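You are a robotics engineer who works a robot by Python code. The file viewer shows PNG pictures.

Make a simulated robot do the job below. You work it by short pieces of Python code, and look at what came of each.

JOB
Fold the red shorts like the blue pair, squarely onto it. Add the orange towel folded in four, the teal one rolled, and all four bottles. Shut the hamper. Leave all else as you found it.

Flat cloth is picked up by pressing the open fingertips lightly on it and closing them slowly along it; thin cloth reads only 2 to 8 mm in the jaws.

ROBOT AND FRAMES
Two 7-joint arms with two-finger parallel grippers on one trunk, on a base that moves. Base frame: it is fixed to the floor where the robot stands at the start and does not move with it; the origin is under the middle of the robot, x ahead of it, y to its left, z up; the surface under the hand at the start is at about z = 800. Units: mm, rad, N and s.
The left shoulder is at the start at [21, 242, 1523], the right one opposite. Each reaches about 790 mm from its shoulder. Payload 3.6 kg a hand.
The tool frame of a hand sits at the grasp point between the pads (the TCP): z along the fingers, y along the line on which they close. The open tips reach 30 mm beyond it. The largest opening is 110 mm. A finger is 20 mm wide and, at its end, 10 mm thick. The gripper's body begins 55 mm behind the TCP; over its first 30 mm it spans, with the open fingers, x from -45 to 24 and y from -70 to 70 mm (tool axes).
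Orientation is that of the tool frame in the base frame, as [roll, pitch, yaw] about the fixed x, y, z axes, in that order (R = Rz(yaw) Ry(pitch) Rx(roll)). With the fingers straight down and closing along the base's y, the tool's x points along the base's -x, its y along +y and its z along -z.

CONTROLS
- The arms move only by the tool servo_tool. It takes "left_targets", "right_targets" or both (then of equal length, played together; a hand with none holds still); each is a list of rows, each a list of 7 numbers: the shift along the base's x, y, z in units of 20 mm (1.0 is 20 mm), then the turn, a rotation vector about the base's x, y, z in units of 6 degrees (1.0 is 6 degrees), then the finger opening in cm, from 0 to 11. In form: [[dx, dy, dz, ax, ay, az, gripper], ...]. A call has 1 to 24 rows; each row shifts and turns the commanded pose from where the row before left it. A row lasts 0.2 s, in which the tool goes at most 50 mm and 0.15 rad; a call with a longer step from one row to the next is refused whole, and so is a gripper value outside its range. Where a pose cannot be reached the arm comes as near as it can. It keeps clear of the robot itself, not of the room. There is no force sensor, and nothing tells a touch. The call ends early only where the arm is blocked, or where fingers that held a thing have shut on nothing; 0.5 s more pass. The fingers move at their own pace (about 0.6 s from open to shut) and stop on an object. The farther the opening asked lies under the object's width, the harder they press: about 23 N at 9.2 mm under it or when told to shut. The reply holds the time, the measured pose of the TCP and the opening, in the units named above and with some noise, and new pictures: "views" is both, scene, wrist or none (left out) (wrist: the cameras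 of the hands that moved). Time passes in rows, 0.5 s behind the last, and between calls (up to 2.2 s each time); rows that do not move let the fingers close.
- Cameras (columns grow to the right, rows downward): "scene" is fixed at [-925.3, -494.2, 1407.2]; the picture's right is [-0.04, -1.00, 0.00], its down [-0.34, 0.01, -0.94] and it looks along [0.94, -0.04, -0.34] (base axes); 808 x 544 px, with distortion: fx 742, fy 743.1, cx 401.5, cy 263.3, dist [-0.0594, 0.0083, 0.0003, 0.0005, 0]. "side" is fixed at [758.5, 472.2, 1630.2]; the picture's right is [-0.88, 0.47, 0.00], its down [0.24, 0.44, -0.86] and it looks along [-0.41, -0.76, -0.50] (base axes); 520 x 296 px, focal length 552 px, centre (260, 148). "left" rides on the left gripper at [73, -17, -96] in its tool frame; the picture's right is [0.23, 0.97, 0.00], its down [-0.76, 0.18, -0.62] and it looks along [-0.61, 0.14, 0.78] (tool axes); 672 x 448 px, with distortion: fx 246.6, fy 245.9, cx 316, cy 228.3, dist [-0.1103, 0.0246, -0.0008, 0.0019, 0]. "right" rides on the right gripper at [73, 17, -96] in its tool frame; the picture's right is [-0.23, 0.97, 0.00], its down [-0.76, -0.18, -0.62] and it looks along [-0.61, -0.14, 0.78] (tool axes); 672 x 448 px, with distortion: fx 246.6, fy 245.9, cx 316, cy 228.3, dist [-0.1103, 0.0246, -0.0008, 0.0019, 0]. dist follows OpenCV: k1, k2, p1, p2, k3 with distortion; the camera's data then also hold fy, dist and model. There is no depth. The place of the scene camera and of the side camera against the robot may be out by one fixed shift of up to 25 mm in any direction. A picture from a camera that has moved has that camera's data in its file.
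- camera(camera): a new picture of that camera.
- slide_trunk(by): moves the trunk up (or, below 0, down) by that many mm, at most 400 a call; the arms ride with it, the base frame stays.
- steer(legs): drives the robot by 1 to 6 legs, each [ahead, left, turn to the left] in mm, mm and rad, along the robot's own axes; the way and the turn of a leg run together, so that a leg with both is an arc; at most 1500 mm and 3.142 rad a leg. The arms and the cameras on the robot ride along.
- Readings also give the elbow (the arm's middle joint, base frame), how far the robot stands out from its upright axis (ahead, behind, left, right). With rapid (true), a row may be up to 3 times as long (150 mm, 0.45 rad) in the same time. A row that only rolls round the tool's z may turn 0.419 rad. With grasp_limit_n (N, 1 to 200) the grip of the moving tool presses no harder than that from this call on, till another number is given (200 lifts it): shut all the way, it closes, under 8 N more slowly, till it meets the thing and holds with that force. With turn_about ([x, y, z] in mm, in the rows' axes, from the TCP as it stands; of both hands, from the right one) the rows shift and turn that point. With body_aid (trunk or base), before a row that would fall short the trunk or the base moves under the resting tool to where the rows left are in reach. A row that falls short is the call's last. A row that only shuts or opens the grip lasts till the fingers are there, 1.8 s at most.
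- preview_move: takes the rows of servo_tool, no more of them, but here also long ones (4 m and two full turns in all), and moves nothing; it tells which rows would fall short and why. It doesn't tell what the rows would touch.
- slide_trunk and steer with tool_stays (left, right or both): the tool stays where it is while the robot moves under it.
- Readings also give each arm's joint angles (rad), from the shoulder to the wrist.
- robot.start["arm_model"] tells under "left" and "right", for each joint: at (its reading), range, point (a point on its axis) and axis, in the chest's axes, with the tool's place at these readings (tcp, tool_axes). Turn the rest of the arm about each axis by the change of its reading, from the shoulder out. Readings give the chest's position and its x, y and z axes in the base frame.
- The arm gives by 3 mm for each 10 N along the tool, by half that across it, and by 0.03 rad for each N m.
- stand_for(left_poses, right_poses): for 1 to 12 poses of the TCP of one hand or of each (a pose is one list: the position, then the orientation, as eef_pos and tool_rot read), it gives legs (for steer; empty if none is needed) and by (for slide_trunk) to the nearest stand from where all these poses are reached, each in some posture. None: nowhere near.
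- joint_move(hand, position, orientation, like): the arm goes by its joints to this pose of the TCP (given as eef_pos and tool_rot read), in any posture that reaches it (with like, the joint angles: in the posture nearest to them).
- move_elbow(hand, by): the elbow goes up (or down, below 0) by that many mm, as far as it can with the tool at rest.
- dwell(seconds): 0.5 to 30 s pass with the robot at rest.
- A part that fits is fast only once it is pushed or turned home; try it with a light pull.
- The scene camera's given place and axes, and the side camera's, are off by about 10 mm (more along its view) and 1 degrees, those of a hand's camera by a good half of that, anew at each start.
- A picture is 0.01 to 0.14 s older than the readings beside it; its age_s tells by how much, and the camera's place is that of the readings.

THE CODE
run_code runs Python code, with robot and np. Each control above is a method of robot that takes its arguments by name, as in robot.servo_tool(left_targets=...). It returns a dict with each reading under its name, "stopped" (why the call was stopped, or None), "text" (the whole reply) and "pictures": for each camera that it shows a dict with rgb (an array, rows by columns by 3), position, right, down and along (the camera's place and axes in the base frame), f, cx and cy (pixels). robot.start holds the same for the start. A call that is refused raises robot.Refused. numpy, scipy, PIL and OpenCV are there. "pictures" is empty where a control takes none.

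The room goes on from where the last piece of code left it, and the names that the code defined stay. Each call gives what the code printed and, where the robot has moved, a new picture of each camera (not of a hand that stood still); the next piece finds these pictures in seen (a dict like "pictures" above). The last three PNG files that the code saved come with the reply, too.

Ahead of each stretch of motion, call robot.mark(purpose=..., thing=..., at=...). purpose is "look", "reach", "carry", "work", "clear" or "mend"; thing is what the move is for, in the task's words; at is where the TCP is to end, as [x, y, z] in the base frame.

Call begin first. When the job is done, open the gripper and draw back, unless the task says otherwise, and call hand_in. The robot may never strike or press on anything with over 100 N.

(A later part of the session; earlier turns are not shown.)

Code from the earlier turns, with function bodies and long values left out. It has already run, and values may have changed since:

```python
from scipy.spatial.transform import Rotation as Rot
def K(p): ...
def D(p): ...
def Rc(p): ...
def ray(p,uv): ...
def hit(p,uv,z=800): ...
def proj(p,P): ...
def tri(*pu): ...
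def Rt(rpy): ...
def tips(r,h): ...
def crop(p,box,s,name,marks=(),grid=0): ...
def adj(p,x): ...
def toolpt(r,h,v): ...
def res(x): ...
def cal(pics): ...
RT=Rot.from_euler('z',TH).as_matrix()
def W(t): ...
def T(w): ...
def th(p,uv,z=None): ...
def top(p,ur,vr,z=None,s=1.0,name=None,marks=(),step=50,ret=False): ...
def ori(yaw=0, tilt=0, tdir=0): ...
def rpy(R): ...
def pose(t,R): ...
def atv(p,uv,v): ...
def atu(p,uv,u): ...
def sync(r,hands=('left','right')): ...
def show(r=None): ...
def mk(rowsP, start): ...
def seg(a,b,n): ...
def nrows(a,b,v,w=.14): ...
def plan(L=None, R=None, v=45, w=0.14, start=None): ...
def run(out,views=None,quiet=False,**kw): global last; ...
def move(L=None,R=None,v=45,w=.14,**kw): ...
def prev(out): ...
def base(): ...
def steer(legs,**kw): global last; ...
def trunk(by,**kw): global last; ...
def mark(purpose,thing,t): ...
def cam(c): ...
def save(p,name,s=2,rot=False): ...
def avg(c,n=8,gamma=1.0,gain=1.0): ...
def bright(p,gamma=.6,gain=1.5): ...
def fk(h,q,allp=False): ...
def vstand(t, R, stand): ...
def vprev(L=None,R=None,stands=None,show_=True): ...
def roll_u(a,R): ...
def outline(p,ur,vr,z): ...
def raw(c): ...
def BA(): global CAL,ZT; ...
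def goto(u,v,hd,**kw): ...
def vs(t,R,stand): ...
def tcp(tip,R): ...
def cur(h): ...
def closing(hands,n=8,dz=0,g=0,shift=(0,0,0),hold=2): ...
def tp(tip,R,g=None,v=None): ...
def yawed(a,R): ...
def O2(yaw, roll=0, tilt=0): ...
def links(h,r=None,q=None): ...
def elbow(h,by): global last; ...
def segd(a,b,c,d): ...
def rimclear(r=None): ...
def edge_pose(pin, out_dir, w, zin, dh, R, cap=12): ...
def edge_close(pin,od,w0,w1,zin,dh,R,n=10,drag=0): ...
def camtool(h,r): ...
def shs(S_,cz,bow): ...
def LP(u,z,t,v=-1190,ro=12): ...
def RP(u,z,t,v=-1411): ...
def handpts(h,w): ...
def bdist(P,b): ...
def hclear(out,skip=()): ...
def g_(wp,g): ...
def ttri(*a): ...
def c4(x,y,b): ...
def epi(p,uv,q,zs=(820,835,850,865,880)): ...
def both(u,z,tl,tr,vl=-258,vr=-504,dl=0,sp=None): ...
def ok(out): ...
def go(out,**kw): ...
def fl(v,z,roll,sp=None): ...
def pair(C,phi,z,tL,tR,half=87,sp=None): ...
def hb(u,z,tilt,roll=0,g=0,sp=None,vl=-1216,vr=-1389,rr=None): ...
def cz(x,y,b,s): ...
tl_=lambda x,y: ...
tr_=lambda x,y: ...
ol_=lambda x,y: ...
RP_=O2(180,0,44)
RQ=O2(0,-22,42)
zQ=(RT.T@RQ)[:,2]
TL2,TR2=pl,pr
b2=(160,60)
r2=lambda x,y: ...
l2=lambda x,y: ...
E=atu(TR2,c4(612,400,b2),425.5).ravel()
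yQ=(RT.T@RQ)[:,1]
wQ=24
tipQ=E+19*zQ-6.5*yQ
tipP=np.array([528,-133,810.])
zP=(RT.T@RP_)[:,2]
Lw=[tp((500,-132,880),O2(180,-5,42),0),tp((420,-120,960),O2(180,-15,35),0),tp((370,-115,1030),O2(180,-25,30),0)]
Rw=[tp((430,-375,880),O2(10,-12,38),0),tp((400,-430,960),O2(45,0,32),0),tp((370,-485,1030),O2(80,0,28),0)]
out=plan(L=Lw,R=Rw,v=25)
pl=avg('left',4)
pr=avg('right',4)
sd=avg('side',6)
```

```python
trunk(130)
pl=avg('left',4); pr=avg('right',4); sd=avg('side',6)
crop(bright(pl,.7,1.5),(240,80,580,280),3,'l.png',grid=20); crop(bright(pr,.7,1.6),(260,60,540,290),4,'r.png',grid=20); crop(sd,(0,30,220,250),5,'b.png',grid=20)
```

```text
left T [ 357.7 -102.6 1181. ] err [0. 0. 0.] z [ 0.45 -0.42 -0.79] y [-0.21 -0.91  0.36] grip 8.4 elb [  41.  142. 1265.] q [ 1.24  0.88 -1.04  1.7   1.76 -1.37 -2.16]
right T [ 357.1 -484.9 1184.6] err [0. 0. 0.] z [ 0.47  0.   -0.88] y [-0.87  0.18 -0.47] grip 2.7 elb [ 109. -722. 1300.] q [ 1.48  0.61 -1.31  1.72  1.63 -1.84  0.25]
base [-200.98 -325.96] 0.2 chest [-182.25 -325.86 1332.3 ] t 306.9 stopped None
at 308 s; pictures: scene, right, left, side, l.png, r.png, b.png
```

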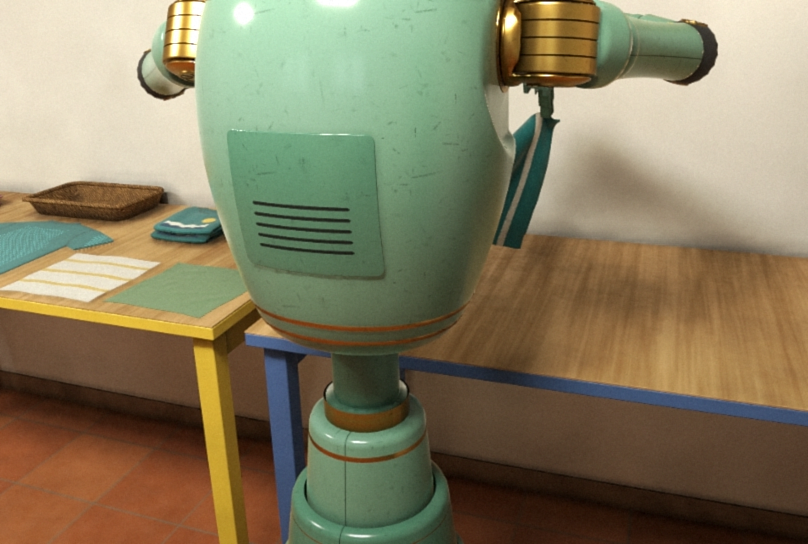

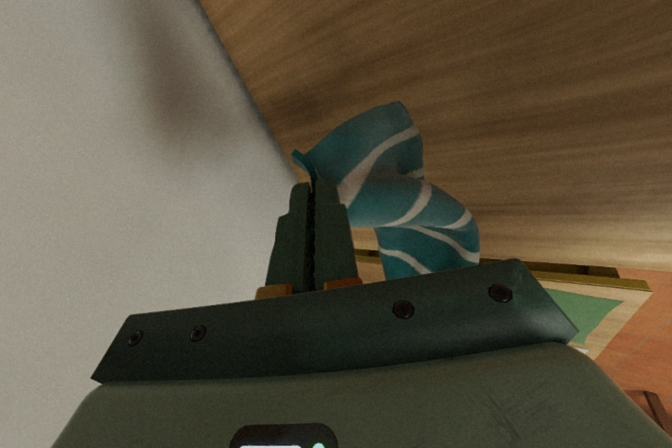

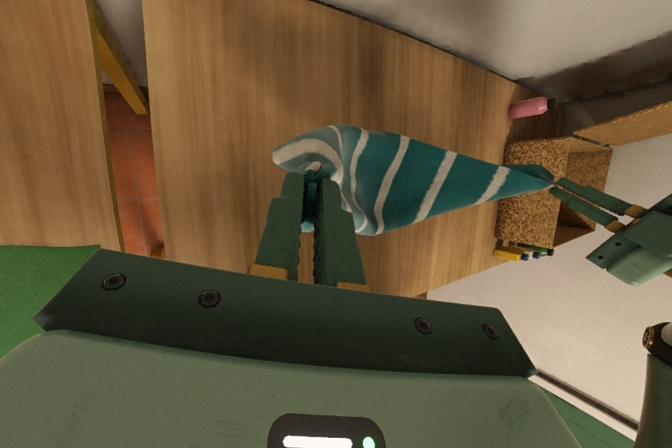

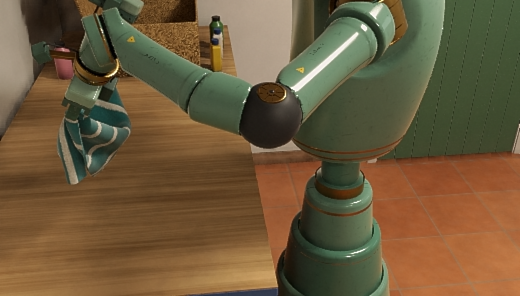

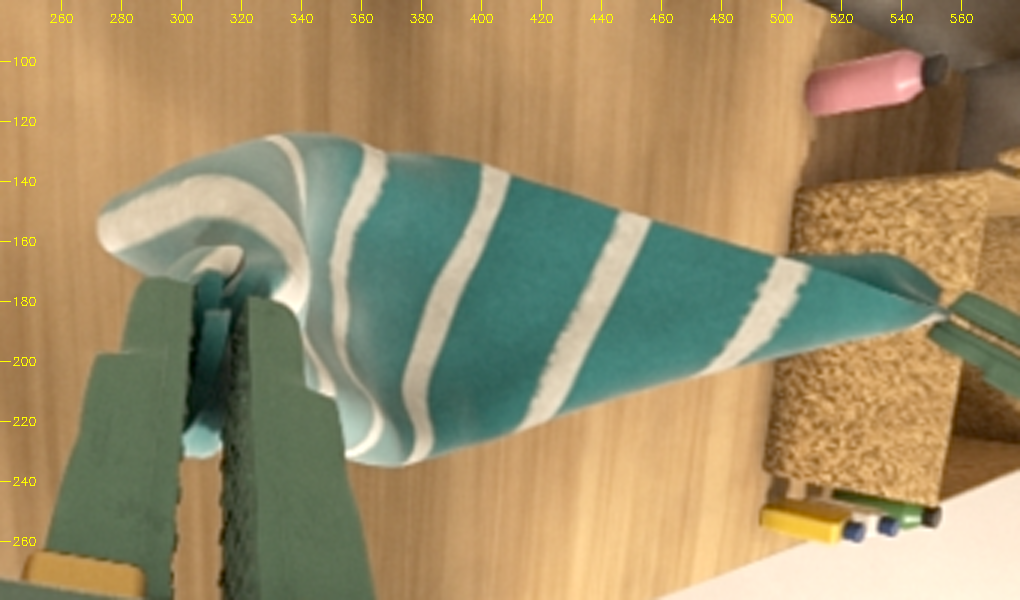

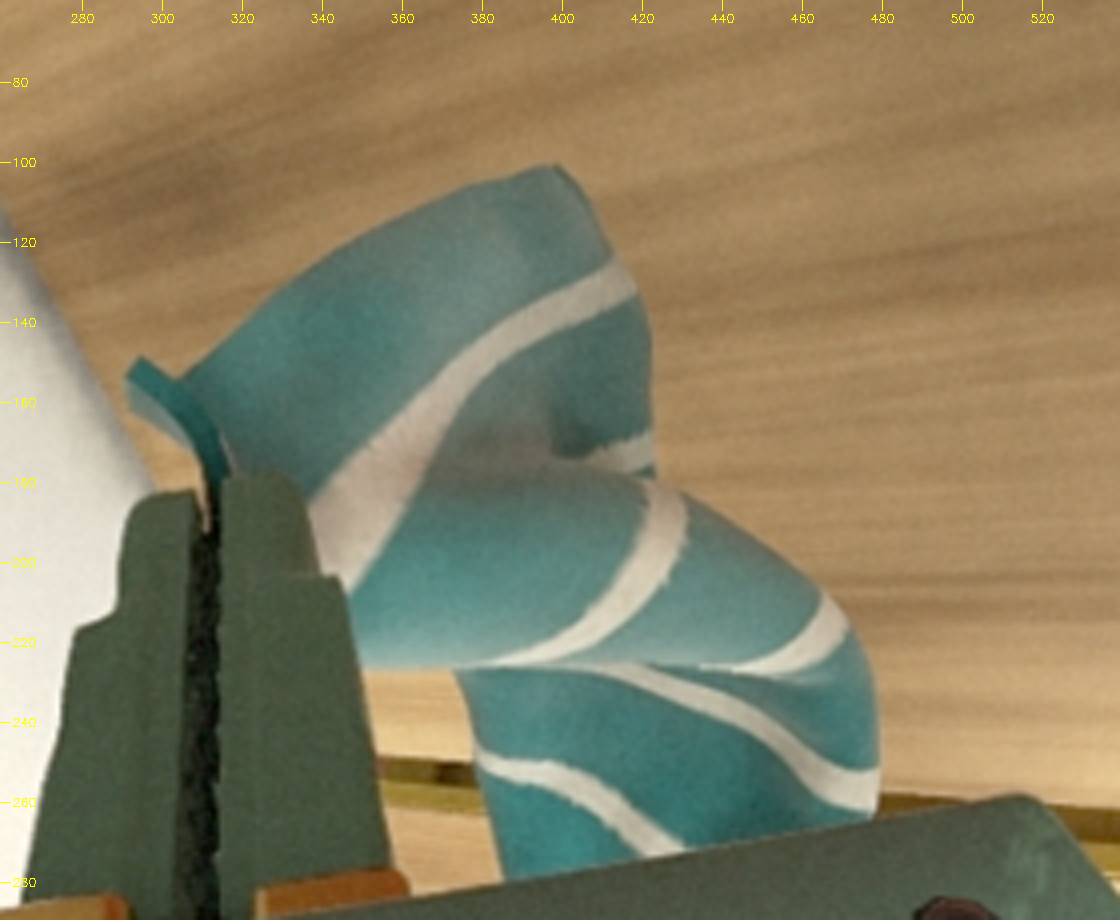

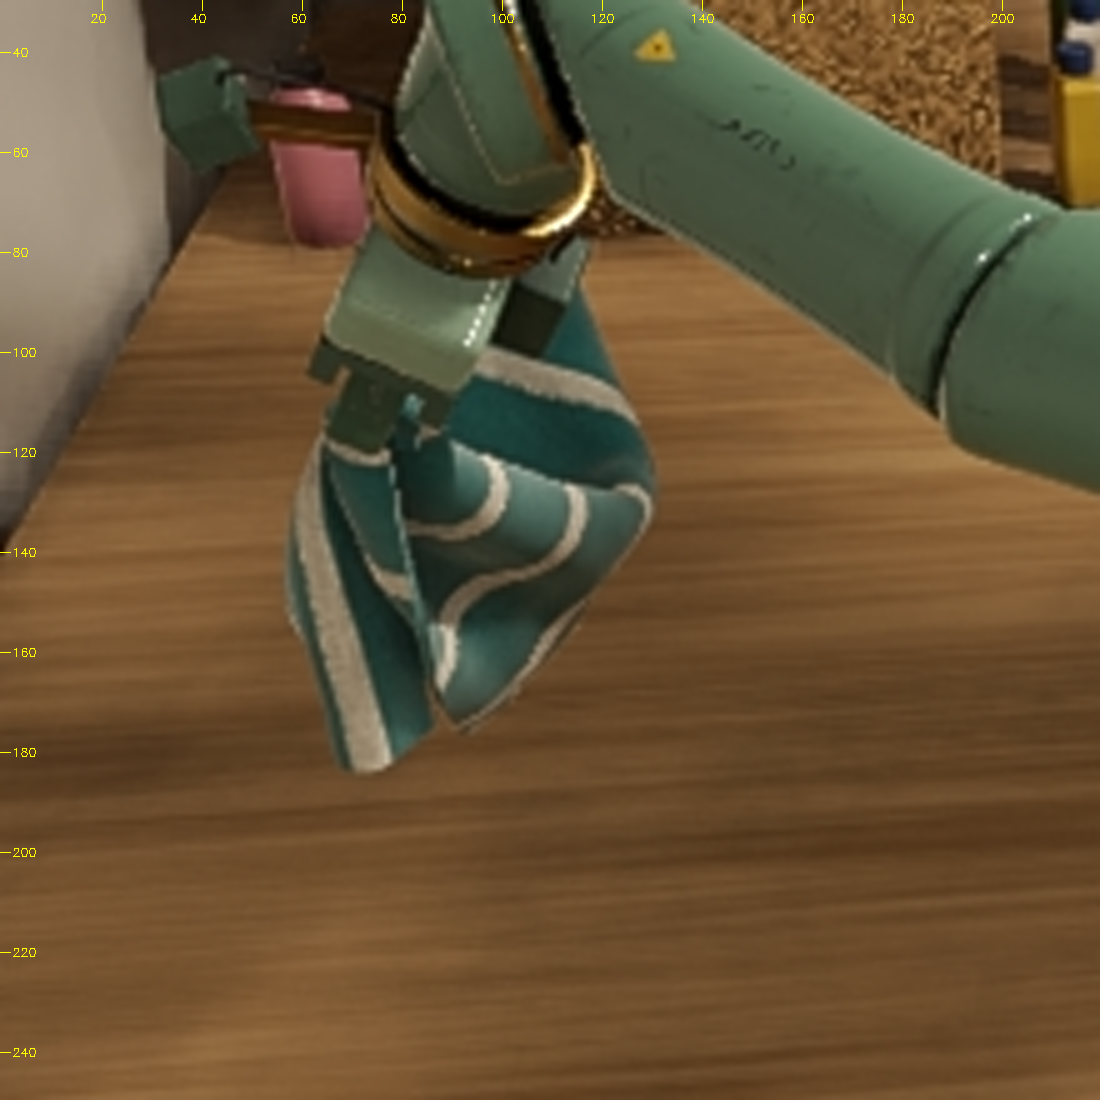

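```python
Lw=[tp((335,-80,1088),O2(180,-25,24),0),tp((300,-80,1052),O2(180,-25,20),0),tp((230,-85,988),O2(180,-22,12),0),tp((160,-92,912),O2(180,-18,6),0),tp((108,-100,832),O2(180,-15,2),0)]
Rw=[tp((335,-455,1088),O2(85,0,24),0),tp((300,-465,1052),O2(92,0,20),0),tp((230,-490,988),O2(102,2,14),0),tp((160,-518,912),O2(112,5,10),0),tp((105,-540,832),O2(122,8,10),0)]
out=plan(L=Lw,R=Rw,v=28); print(len(out['left']))
mark('work','teal towel',tcp((105,-540,832),O2(122,8,10)))
go(out)
pl=avg('left',4); pr=avg('right',6); sd=avg('side',8)
save(bright(pl,.7,1.5),'l.png',1.5); save(bright(pr,.7,1.5),'r.png',1.5); crop(sd,(60,90,280,290),5,'b.png',grid=20)
```

```text
17
left T [106.5 -92.7 862.5] err [-0.5 -0.5  1.5] z [ 0.03 -0.26 -0.97] y [-0.01 -0.97  0.26] grip 6.7 elb [ -60.  163. 1171.] q [ 0.6   0.99 -1.32  1.92  1.27 -1.12 -1.92]
right T [  97.9 -544.1  862.3] err [-2.  0.  1.] z [ 0.17  0.13 -0.98] y [-0.82 -0.53 -0.21] grip 2.7 elb [ -34. -808. 1178.] q [ 0.74  0.97 -1.59  2.04  0.92 -1.18 -0.5 ]
base [-200.98 -325.96] 0.2 chest [-183.49 -326.24 1332.5 ] t 312.2 stopped None
at 312 s; pictures: scene, right, left, side, l.png, r.png, b.png
```

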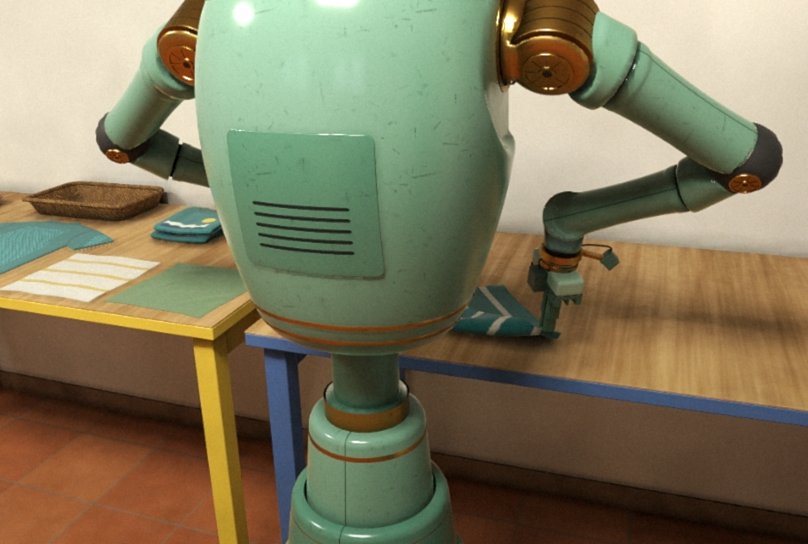

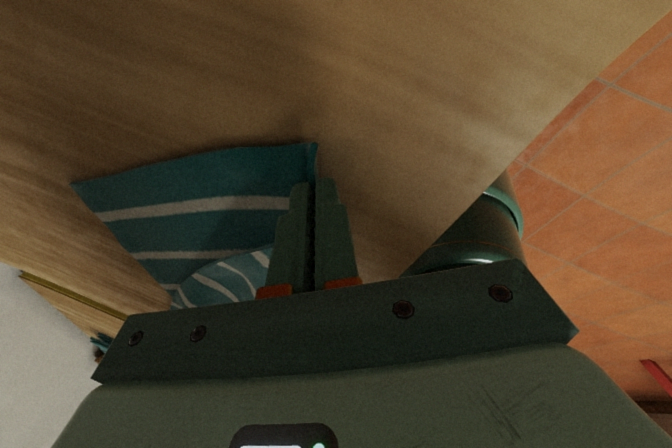

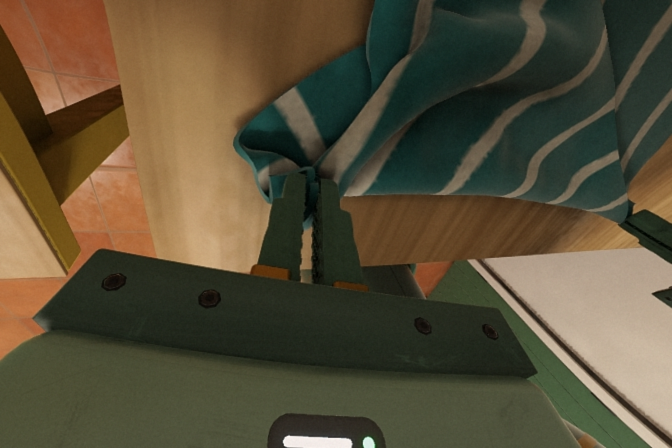

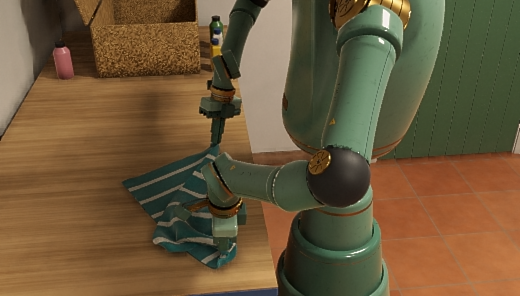

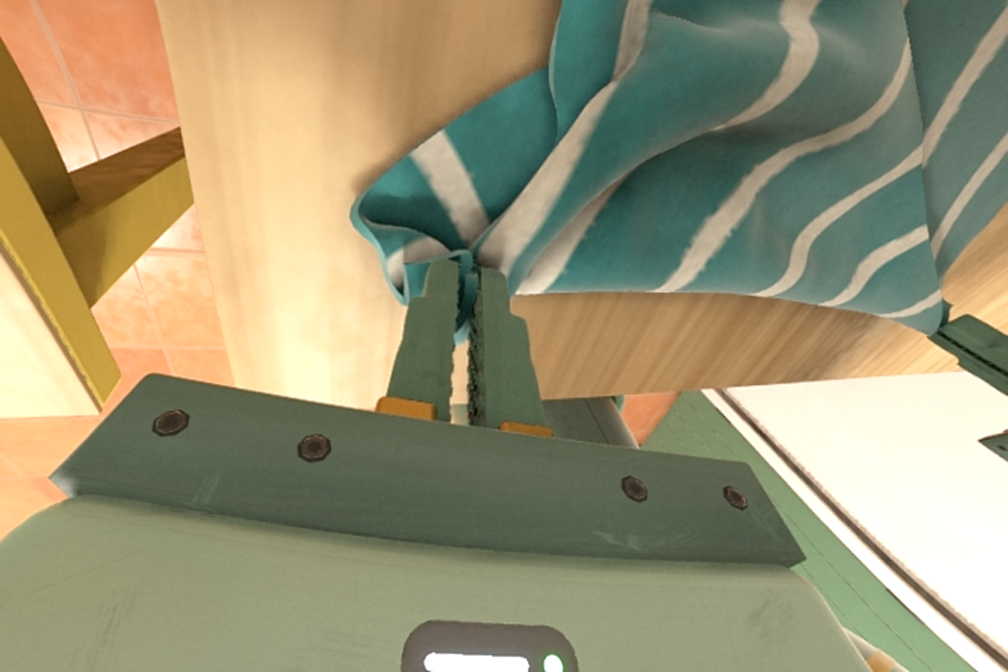

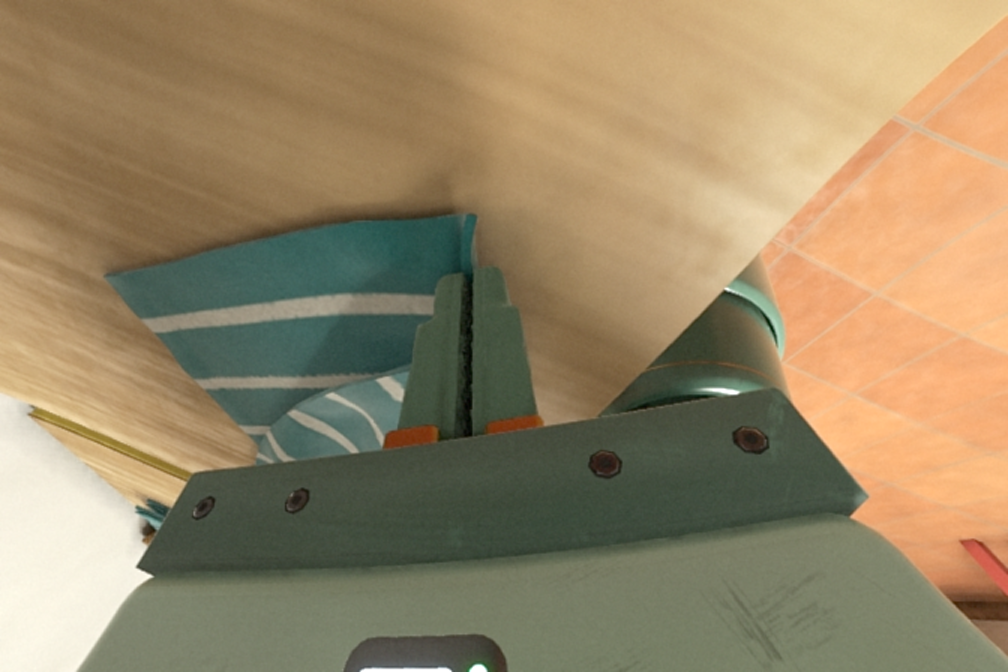

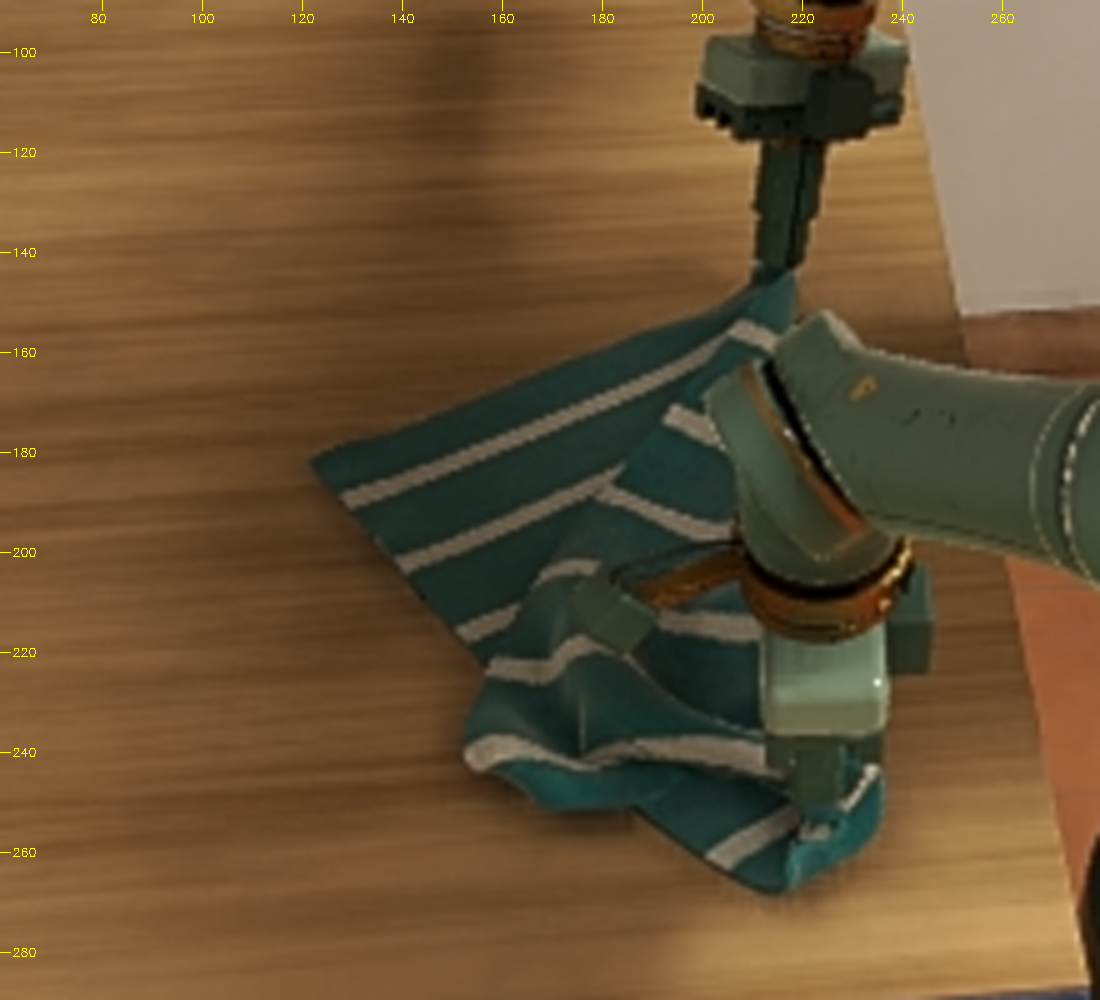

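```python
Sx=th(pr,(105/1.5,274/1.5),801).ravel(); print('S',Sx,th(sd,(121,181.5),801))
for x,y in[(155,326),(207,385),(250,432),(340,224)]: print(th(pr,(x/1.5,y/1.5),801).round(1))
for x,y in[(128.5,189.5),(140,202.5),(152,216.5)]: print(th(sd,(x,y),801).round(1))
top(bright(pr,.7,1.5),(40,400),(-600,-150),z=801,s=2.2,name='r.png'); top(bright(sd,.8,1.2),(0,400),(-600,-20),z=801,s=1.8,name='b.png')
```

```text
S [ 349.78 -416.35  801.  ] [[ 354.73 -417.01  801.  ]]
[[ 322.1 -377.2  801. ]]
[[ 290.1 -317.8  801. ]]
[[ 257.3 -256.3  801. ]]
[[ 174. -526.  801.]]
[[ 331.8 -377.8  801. ]]
[[ 298.3 -317.8  801. ]]
[[ 265.6 -257.8  801. ]]
at 312 s; pictures: r.png, b.png
```

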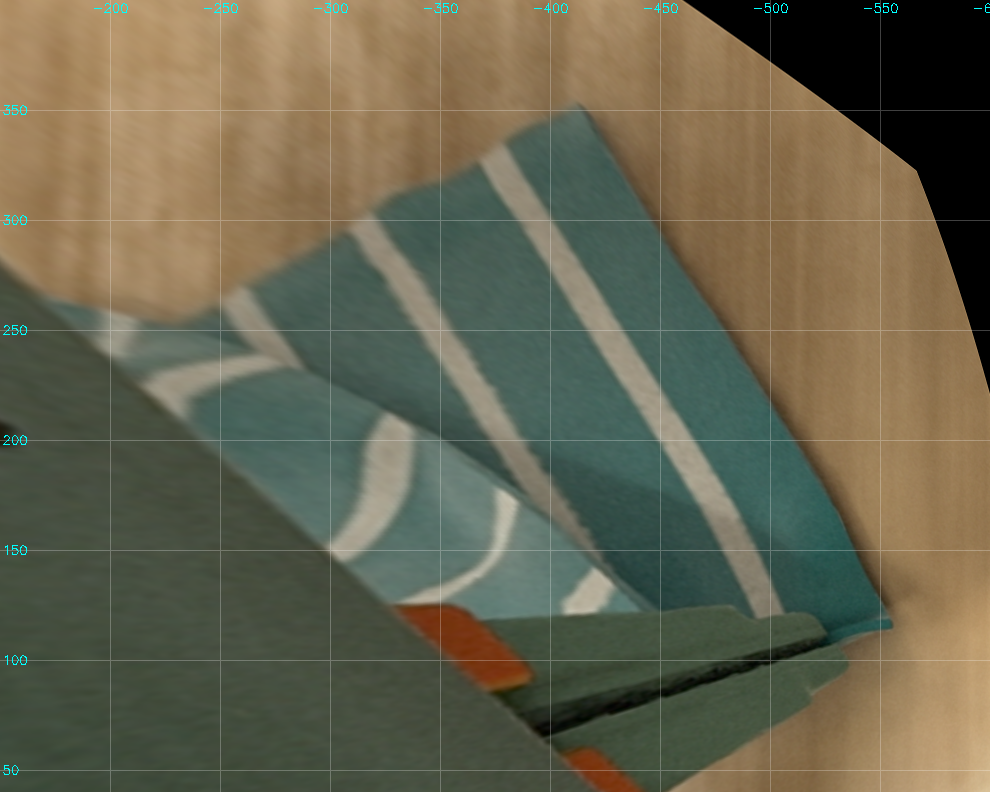

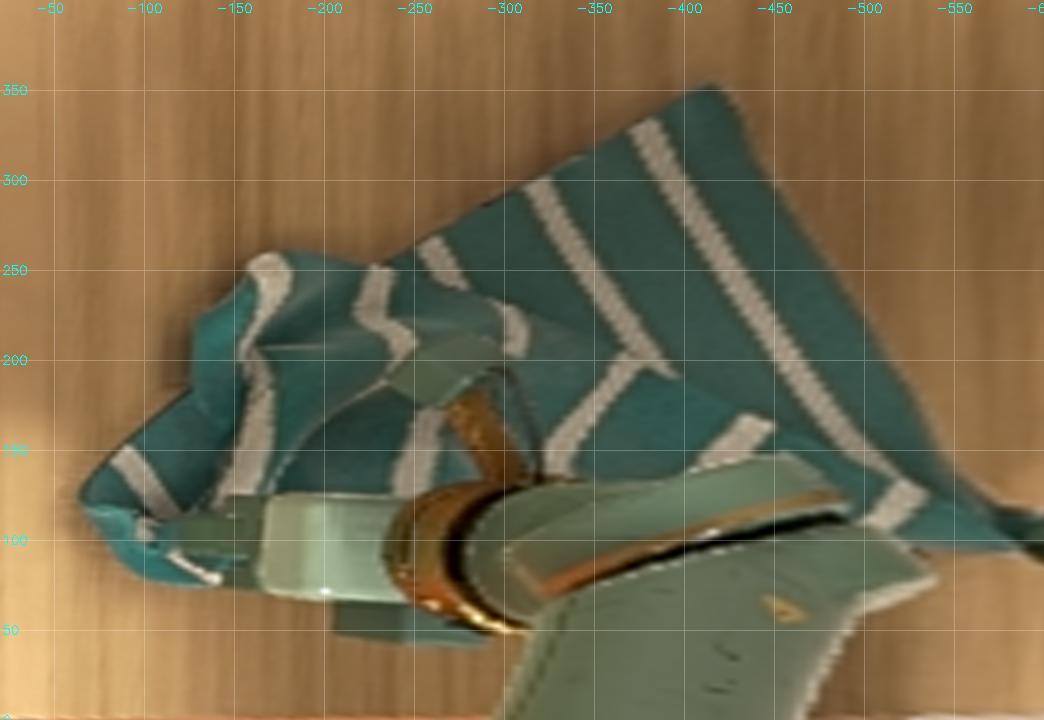

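```python
aS=np.radians(30.5); od=np.array([np.cos(aS),np.sin(aS)]); ld=np.array([-od[1],od[0]])
pinS=np.array([353,-414.])+26*ld-41*od; RS=ori(120.5,24,300.5)
tS,RSa=edge_pose(pinS,od,52,807,3.5,RS,cap=6); print(pinS,tS)
out=plan(L=[tp((108,-100,828),O2(180,-15,2),45,4),tp((125,-110,900),O2(175,-15,4),52),tp(tS+[-12,15,140],RSa,52)]); print(len(out['left']))
mark('reach','teal towel',tcp(tS,RSa))
vprev(L=[tp(tS+[-12,15,40],RSa),tp(tS,RSa)],stands=(-178,-326,0.2,1232))
go(out); trunk(-100,tool_stays='right')
pl=avg('left',8); top(bright(pl,.7,1.5),(200,400),(-520,-280),z=802,s=4,name='l.png',marks=[pinS,pinS+52*od])
```

```text
[ 304.48 -412.41] [ 326.84 -399.23  805.53]
11
every row is in reach
left T [ 309.  -374.   974.8] err [-0.9 -1.1  1.9] z [ 0.16 -0.37 -0.91] y [-0.86 -0.5   0.05] grip 52.1 elb [ 106.  -72. 1175.] q [ 1.07  0.12 -1.31  1.21  1.44 -1.32 -2.81]
right T [  98.7 -544.6  862.1] err [-1.2 -0.4  0.8] z [ 0.17  0.13 -0.98] y [-0.82 -0.53 -0.21] grip 2.7 elb [ -34. -809. 1178.] q [ 0.74  0.97 -1.59  2.04  0.93 -1.18 -0.51]
base [-200.98 -325.96] 0.2 chest [-183.13 -326.63 1332.4 ] t 315.1 stopped None
left T [ 309.1 -373.   874.9] err [0. 0. 0.] z [ 0.16 -0.38 -0.91] y [-0.86 -0.5   0.05] grip 52.1 elb [ 120.  -59. 1063.] q [ 1.09  0.16 -1.29  1.33  1.39 -1.37 -2.72]
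right T [  99.3 -544.1  862.8] err [0. 0. 0.] z [ 0.17  0.13 -0.98] y [-0.82 -0.53 -0.22] grip 2.7 elb [ -22. -835. 1120.] q [ 0.91  1.13 -1.52  2.39  1.14 -1.44 -0.36]
base [-200.98 -325.96] 0.2 chest [-161.21 -326.15 1232.4 ] t 317.3 stopped None
at 317 s; pictures: scene, left, side, l.png
```

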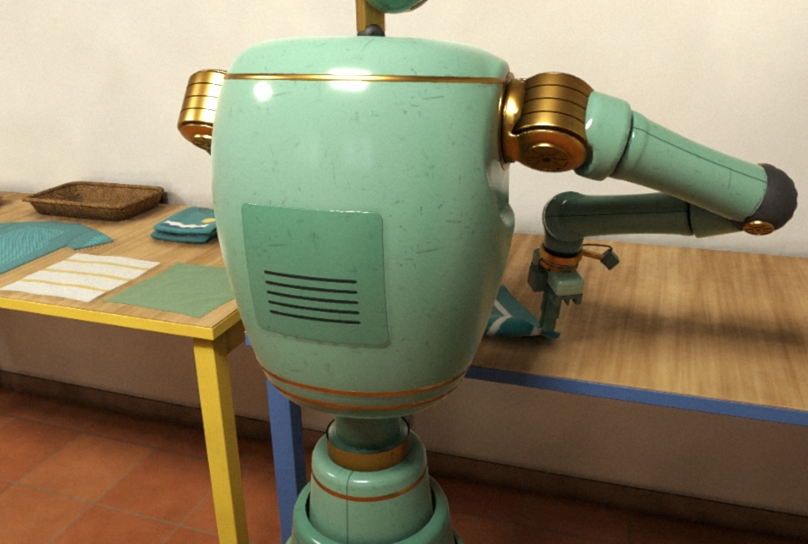

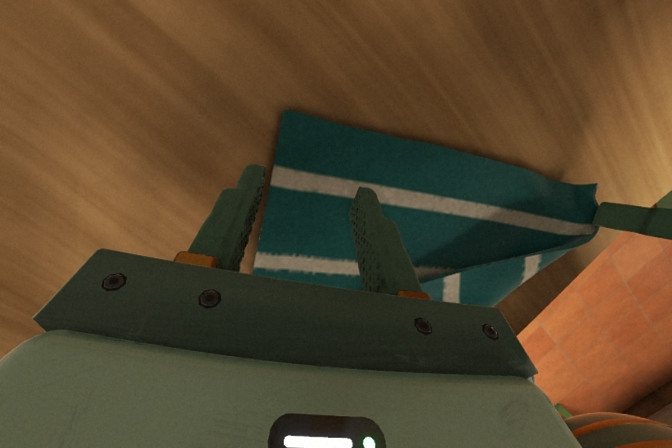

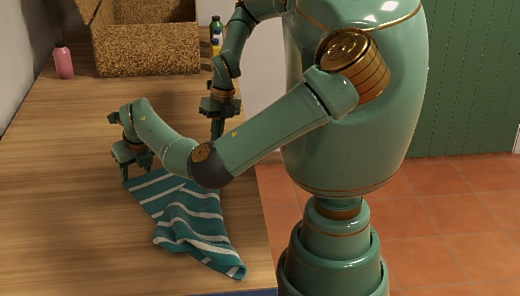

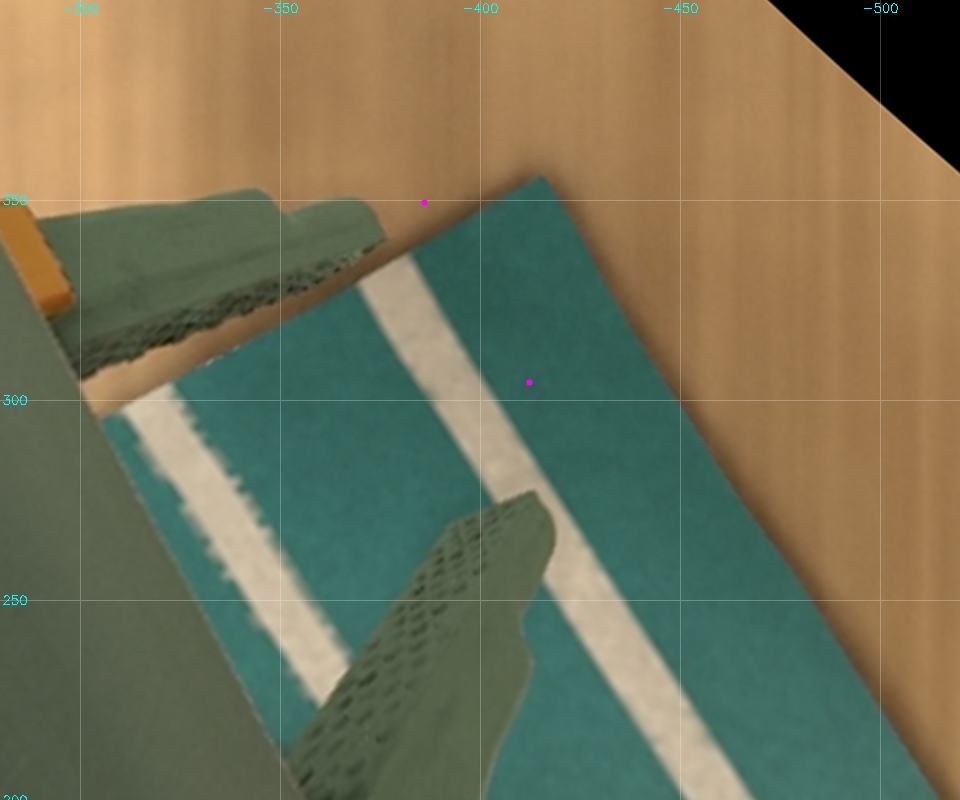

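```python
pinS=pinS+2*od; tS,RSa=edge_pose(pinS,od,50,807,3.5,RS,cap=6)
go(plan(L=[tp(tS+[0,0,14],RSa,50,15),tp(tS+[0,0,5],RSa,50,5)])); go(plan(L=[tp(tS,RSa,50,3)]))
```

```text
left T [ 322.8 -387.6  837.1] err [-0.1 -0.2 -0.8] z [ 0.16 -0.37 -0.91] y [-0.86 -0.51  0.06] grip 49.0 elb [ 115.  -91. 1054.] q [ 1.06  0.06 -1.29  1.12  1.35 -1.26 -2.85]
right T [  98.9 -544.1  862.5] err [-0.4  0.1 -0.3] z [ 0.17  0.13 -0.98] y [-0.82 -0.53 -0.21] grip 2.7 elb [ -22. -835. 1120.] q [ 0.91  1.13 -1.52  2.39  1.14 -1.44 -0.36]
base [-200.98 -325.96] 0.2 chest [-161.17 -326.24 1232.4 ] t 318.7 stopped None
left T [ 322.6 -387.8  833.6] err [-0.3 -0.4  0.7] z [ 0.16 -0.37 -0.91] y [-0.86 -0.51  0.06] grip 48.8 elb [ 115.  -92. 1053.] q [ 1.05  0.06 -1.29  1.1   1.34 -1.25 -2.86]
right T [  98.8 -544.   862.6] err [-0.5  0.1 -0.2] z [ 0.17  0.13 -0.98] y [-0.82 -0.53 -0.21] grip 2.7 elb [ -22. -835. 1120.] q [ 0.91  1.13 -1.52  2.39  1.14 -1.44 -0.36]
base [-200.98 -325.96] 0.2 chest [-161.37 -326.   1232.4 ] t 319.4 stopped None
at 319 s; pictures: scene, left, side
```

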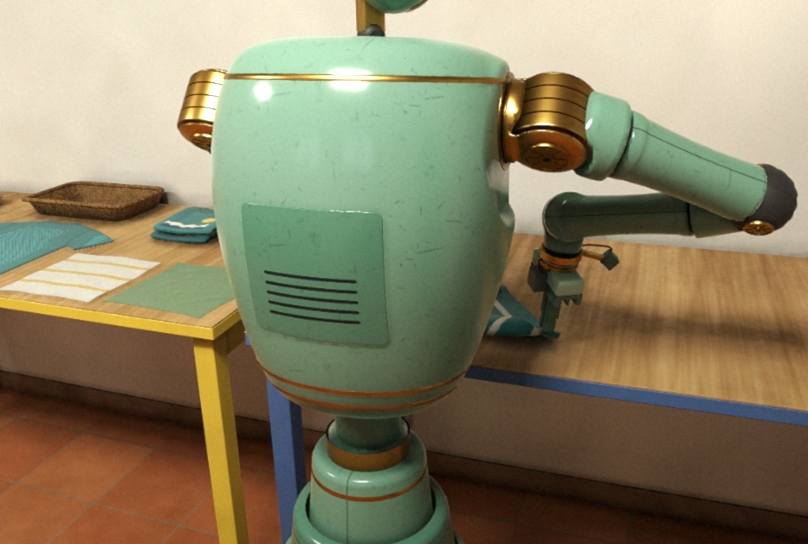

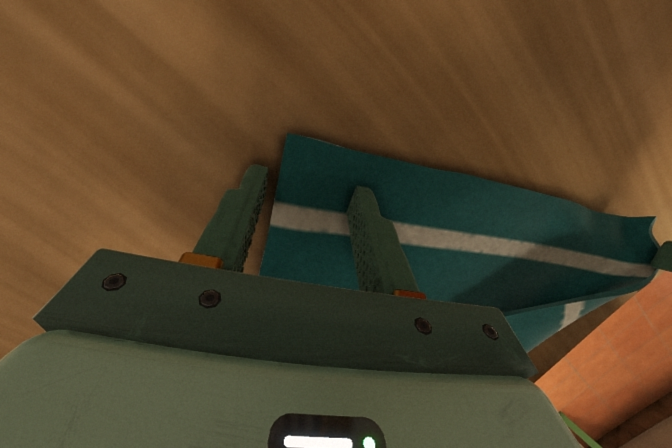

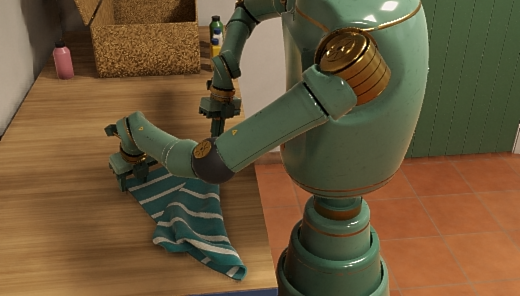

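```python
rows=[]
for k in range(1,10):
    w=50-44*k/9; t_,R_=edge_pose(pinS,od,w,806.3,3.0,RS,cap=7); rows.append((W(tcp(t_,R_)),R_,w))
rows+=[(rows[-1][0],rows[-1][1],0.)]*2
go({'left':rows})
pl=avg('left',6); crop(bright(pl,.7,1.5),(200,80,460,300),4,'l.png',grid=20)
```

```text
left T [ 305.9 -398.3  834.5] err [ 0.5 -0.6  1.4] z [ 0.11 -0.4  -0.91] y [-0.85 -0.51  0.12] grip 7.8 elb [ 112.  -92. 1049.] q [ 1.04  0.05 -1.29  1.13  1.39 -1.27 -2.84]
right T [  98.7 -544.   862.5] err [-0.6  0.1 -0.3] z [ 0.17  0.13 -0.98] y [-0.82 -0.53 -0.21] grip 2.7 elb [ -22. -835. 1120.] q [ 0.91  1.13 -1.52  2.39  1.14 -1.44 -0.36]
base [-200.98 -325.96] 0.2 chest [-161.34 -326.09 1232.4 ] t 326.7 stopped None
at 327 s; pictures: scene, left, side, l.png
```

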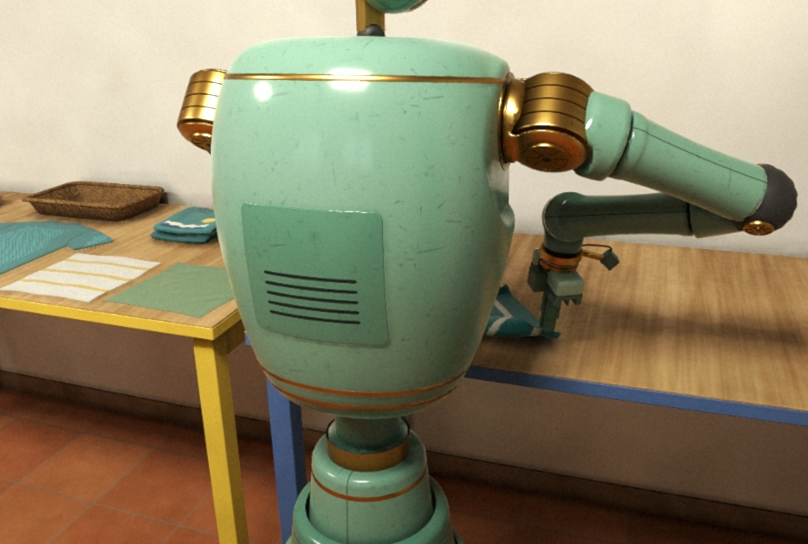

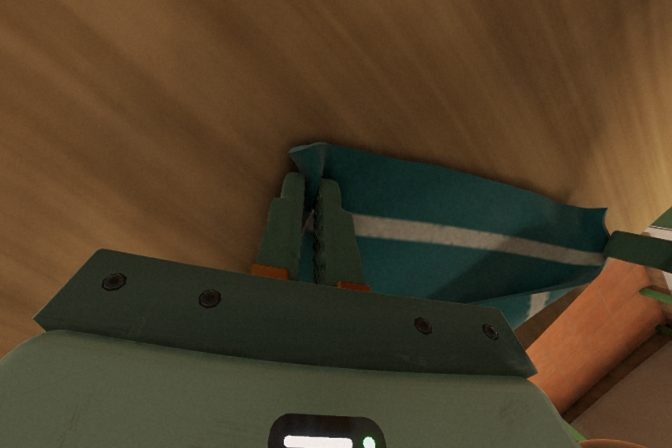

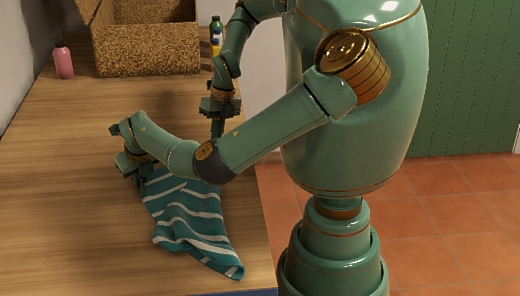

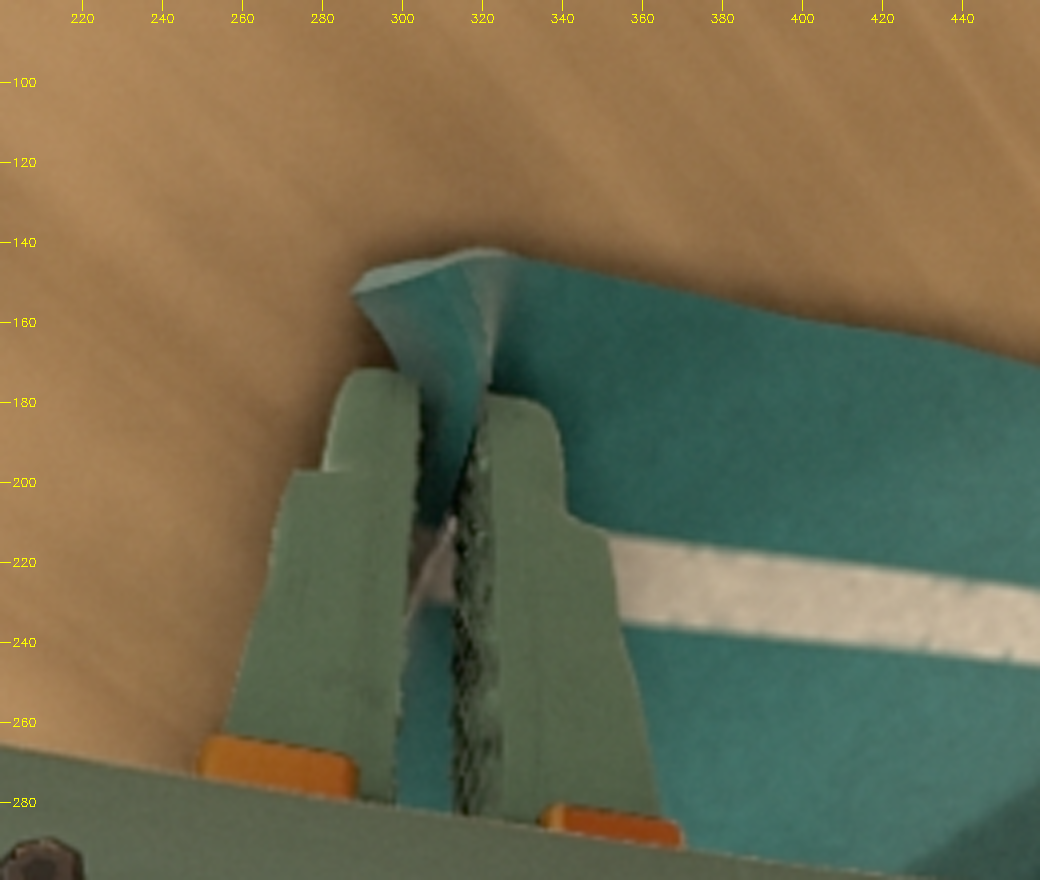

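```python
def SCR(h,psi,rho,theta=180):
    s=1 if h=='left' else -1
    return Rot.from_euler('z',s*psi,degrees=True).as_matrix()@O2(180,-s*rho,0)@Rot.from_euler('z',-s*(theta-180),degrees=True).as_matrix()
def sp2(C,z,phi,half,psiL,psiR,rho,theta=180,g=0,sp=None):
    d=np.array([np.cos(np.radians(phi)),np.sin(np.radians(phi))]); C=np.array(C,float)
    return tp(np.r_[C+half*d,z],SCR('left',psiL,rho,theta),g,sp),tp(np.r_[C-half*d,z],SCR('right',psiR,rho,theta),g,sp)
VC=-326
P=[(tp((305,-385,900),ori(132,22,285),0),tp((128,-545,905),ori(132,15,55),0)),sp2((290,-400),1060,70,120,-12,22,38),sp2((385,-340),1200,90,119,25,28,55),sp2((445,VC),1300,90,118,35,35,65)]
out=plan(L=[p[0] for p in P],R=[p[1] for p in P],v=36); print(len(out['left']))
print([round(np.linalg.norm((a[0]+30*a[1][:,2])-(b[0]+30*b[1][:,2]))) for a,b in zip(out['left'],out['right'])])
P2=[sp2((438,VC),1262,90,118,35,35,66),sp2((390,VC),1236,90,118,28,28,72),sp2((300,VC),1142,90,118,15,15,82),sp2((220,VC),1052,90,117,5,5,92),sp2((150,VC),975,90,115,0,0,98)]
prev(plan(L=[p[0] for p in P+P2],R=[p[1] for p in P+P2]))
mark('work','teal towel',tcp((445,VC+118,1300),SCR('left',35,65)))
go(out)
pl=avg('left',4); pr=avg('right',4); sd=avg('side',6)
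save(bright(pl,.7,1.5),'l.png',1.5); save(bright(pr,.7,1.5),'r.png',1.5); crop(sd,(0,0,220,260),4,'b.png',grid=20)
```

```text
19
[241, 239, 239, 235, 232, 232, 233, 236, 240, 237, 235, 234, 234, 235, 238, 237, 237, 236, 236]
every row is in reach
left T [ 429.3 -186.  1313. ] err [-0.1 -0.3  0.3] z [ 0.52 -0.74 -0.42] y [ 0.25 -0.35  0.91] grip 4.2 elb [ 126.   76. 1228.] q [ 1.6   0.6  -0.85  1.36  2.01 -1.31 -1.48]
right T [ 429.5 -466.5 1311.9] err [ 0.1 -0.2 -0.8] z [ 0.52  0.74 -0.42] y [-0.24 -0.35 -0.91] grip 2.5 elb [ 122. -739. 1241.] q [ 1.66  0.66 -0.97  1.39  2.06 -1.23 -1.5 ]
base [-200.98 -325.96] 0.2 chest [-161.56 -326.07 1233.1 ] t 331.1 stopped None
at 335 s; pictures: scene, right, left, side, l.png, r.png, b.png
```

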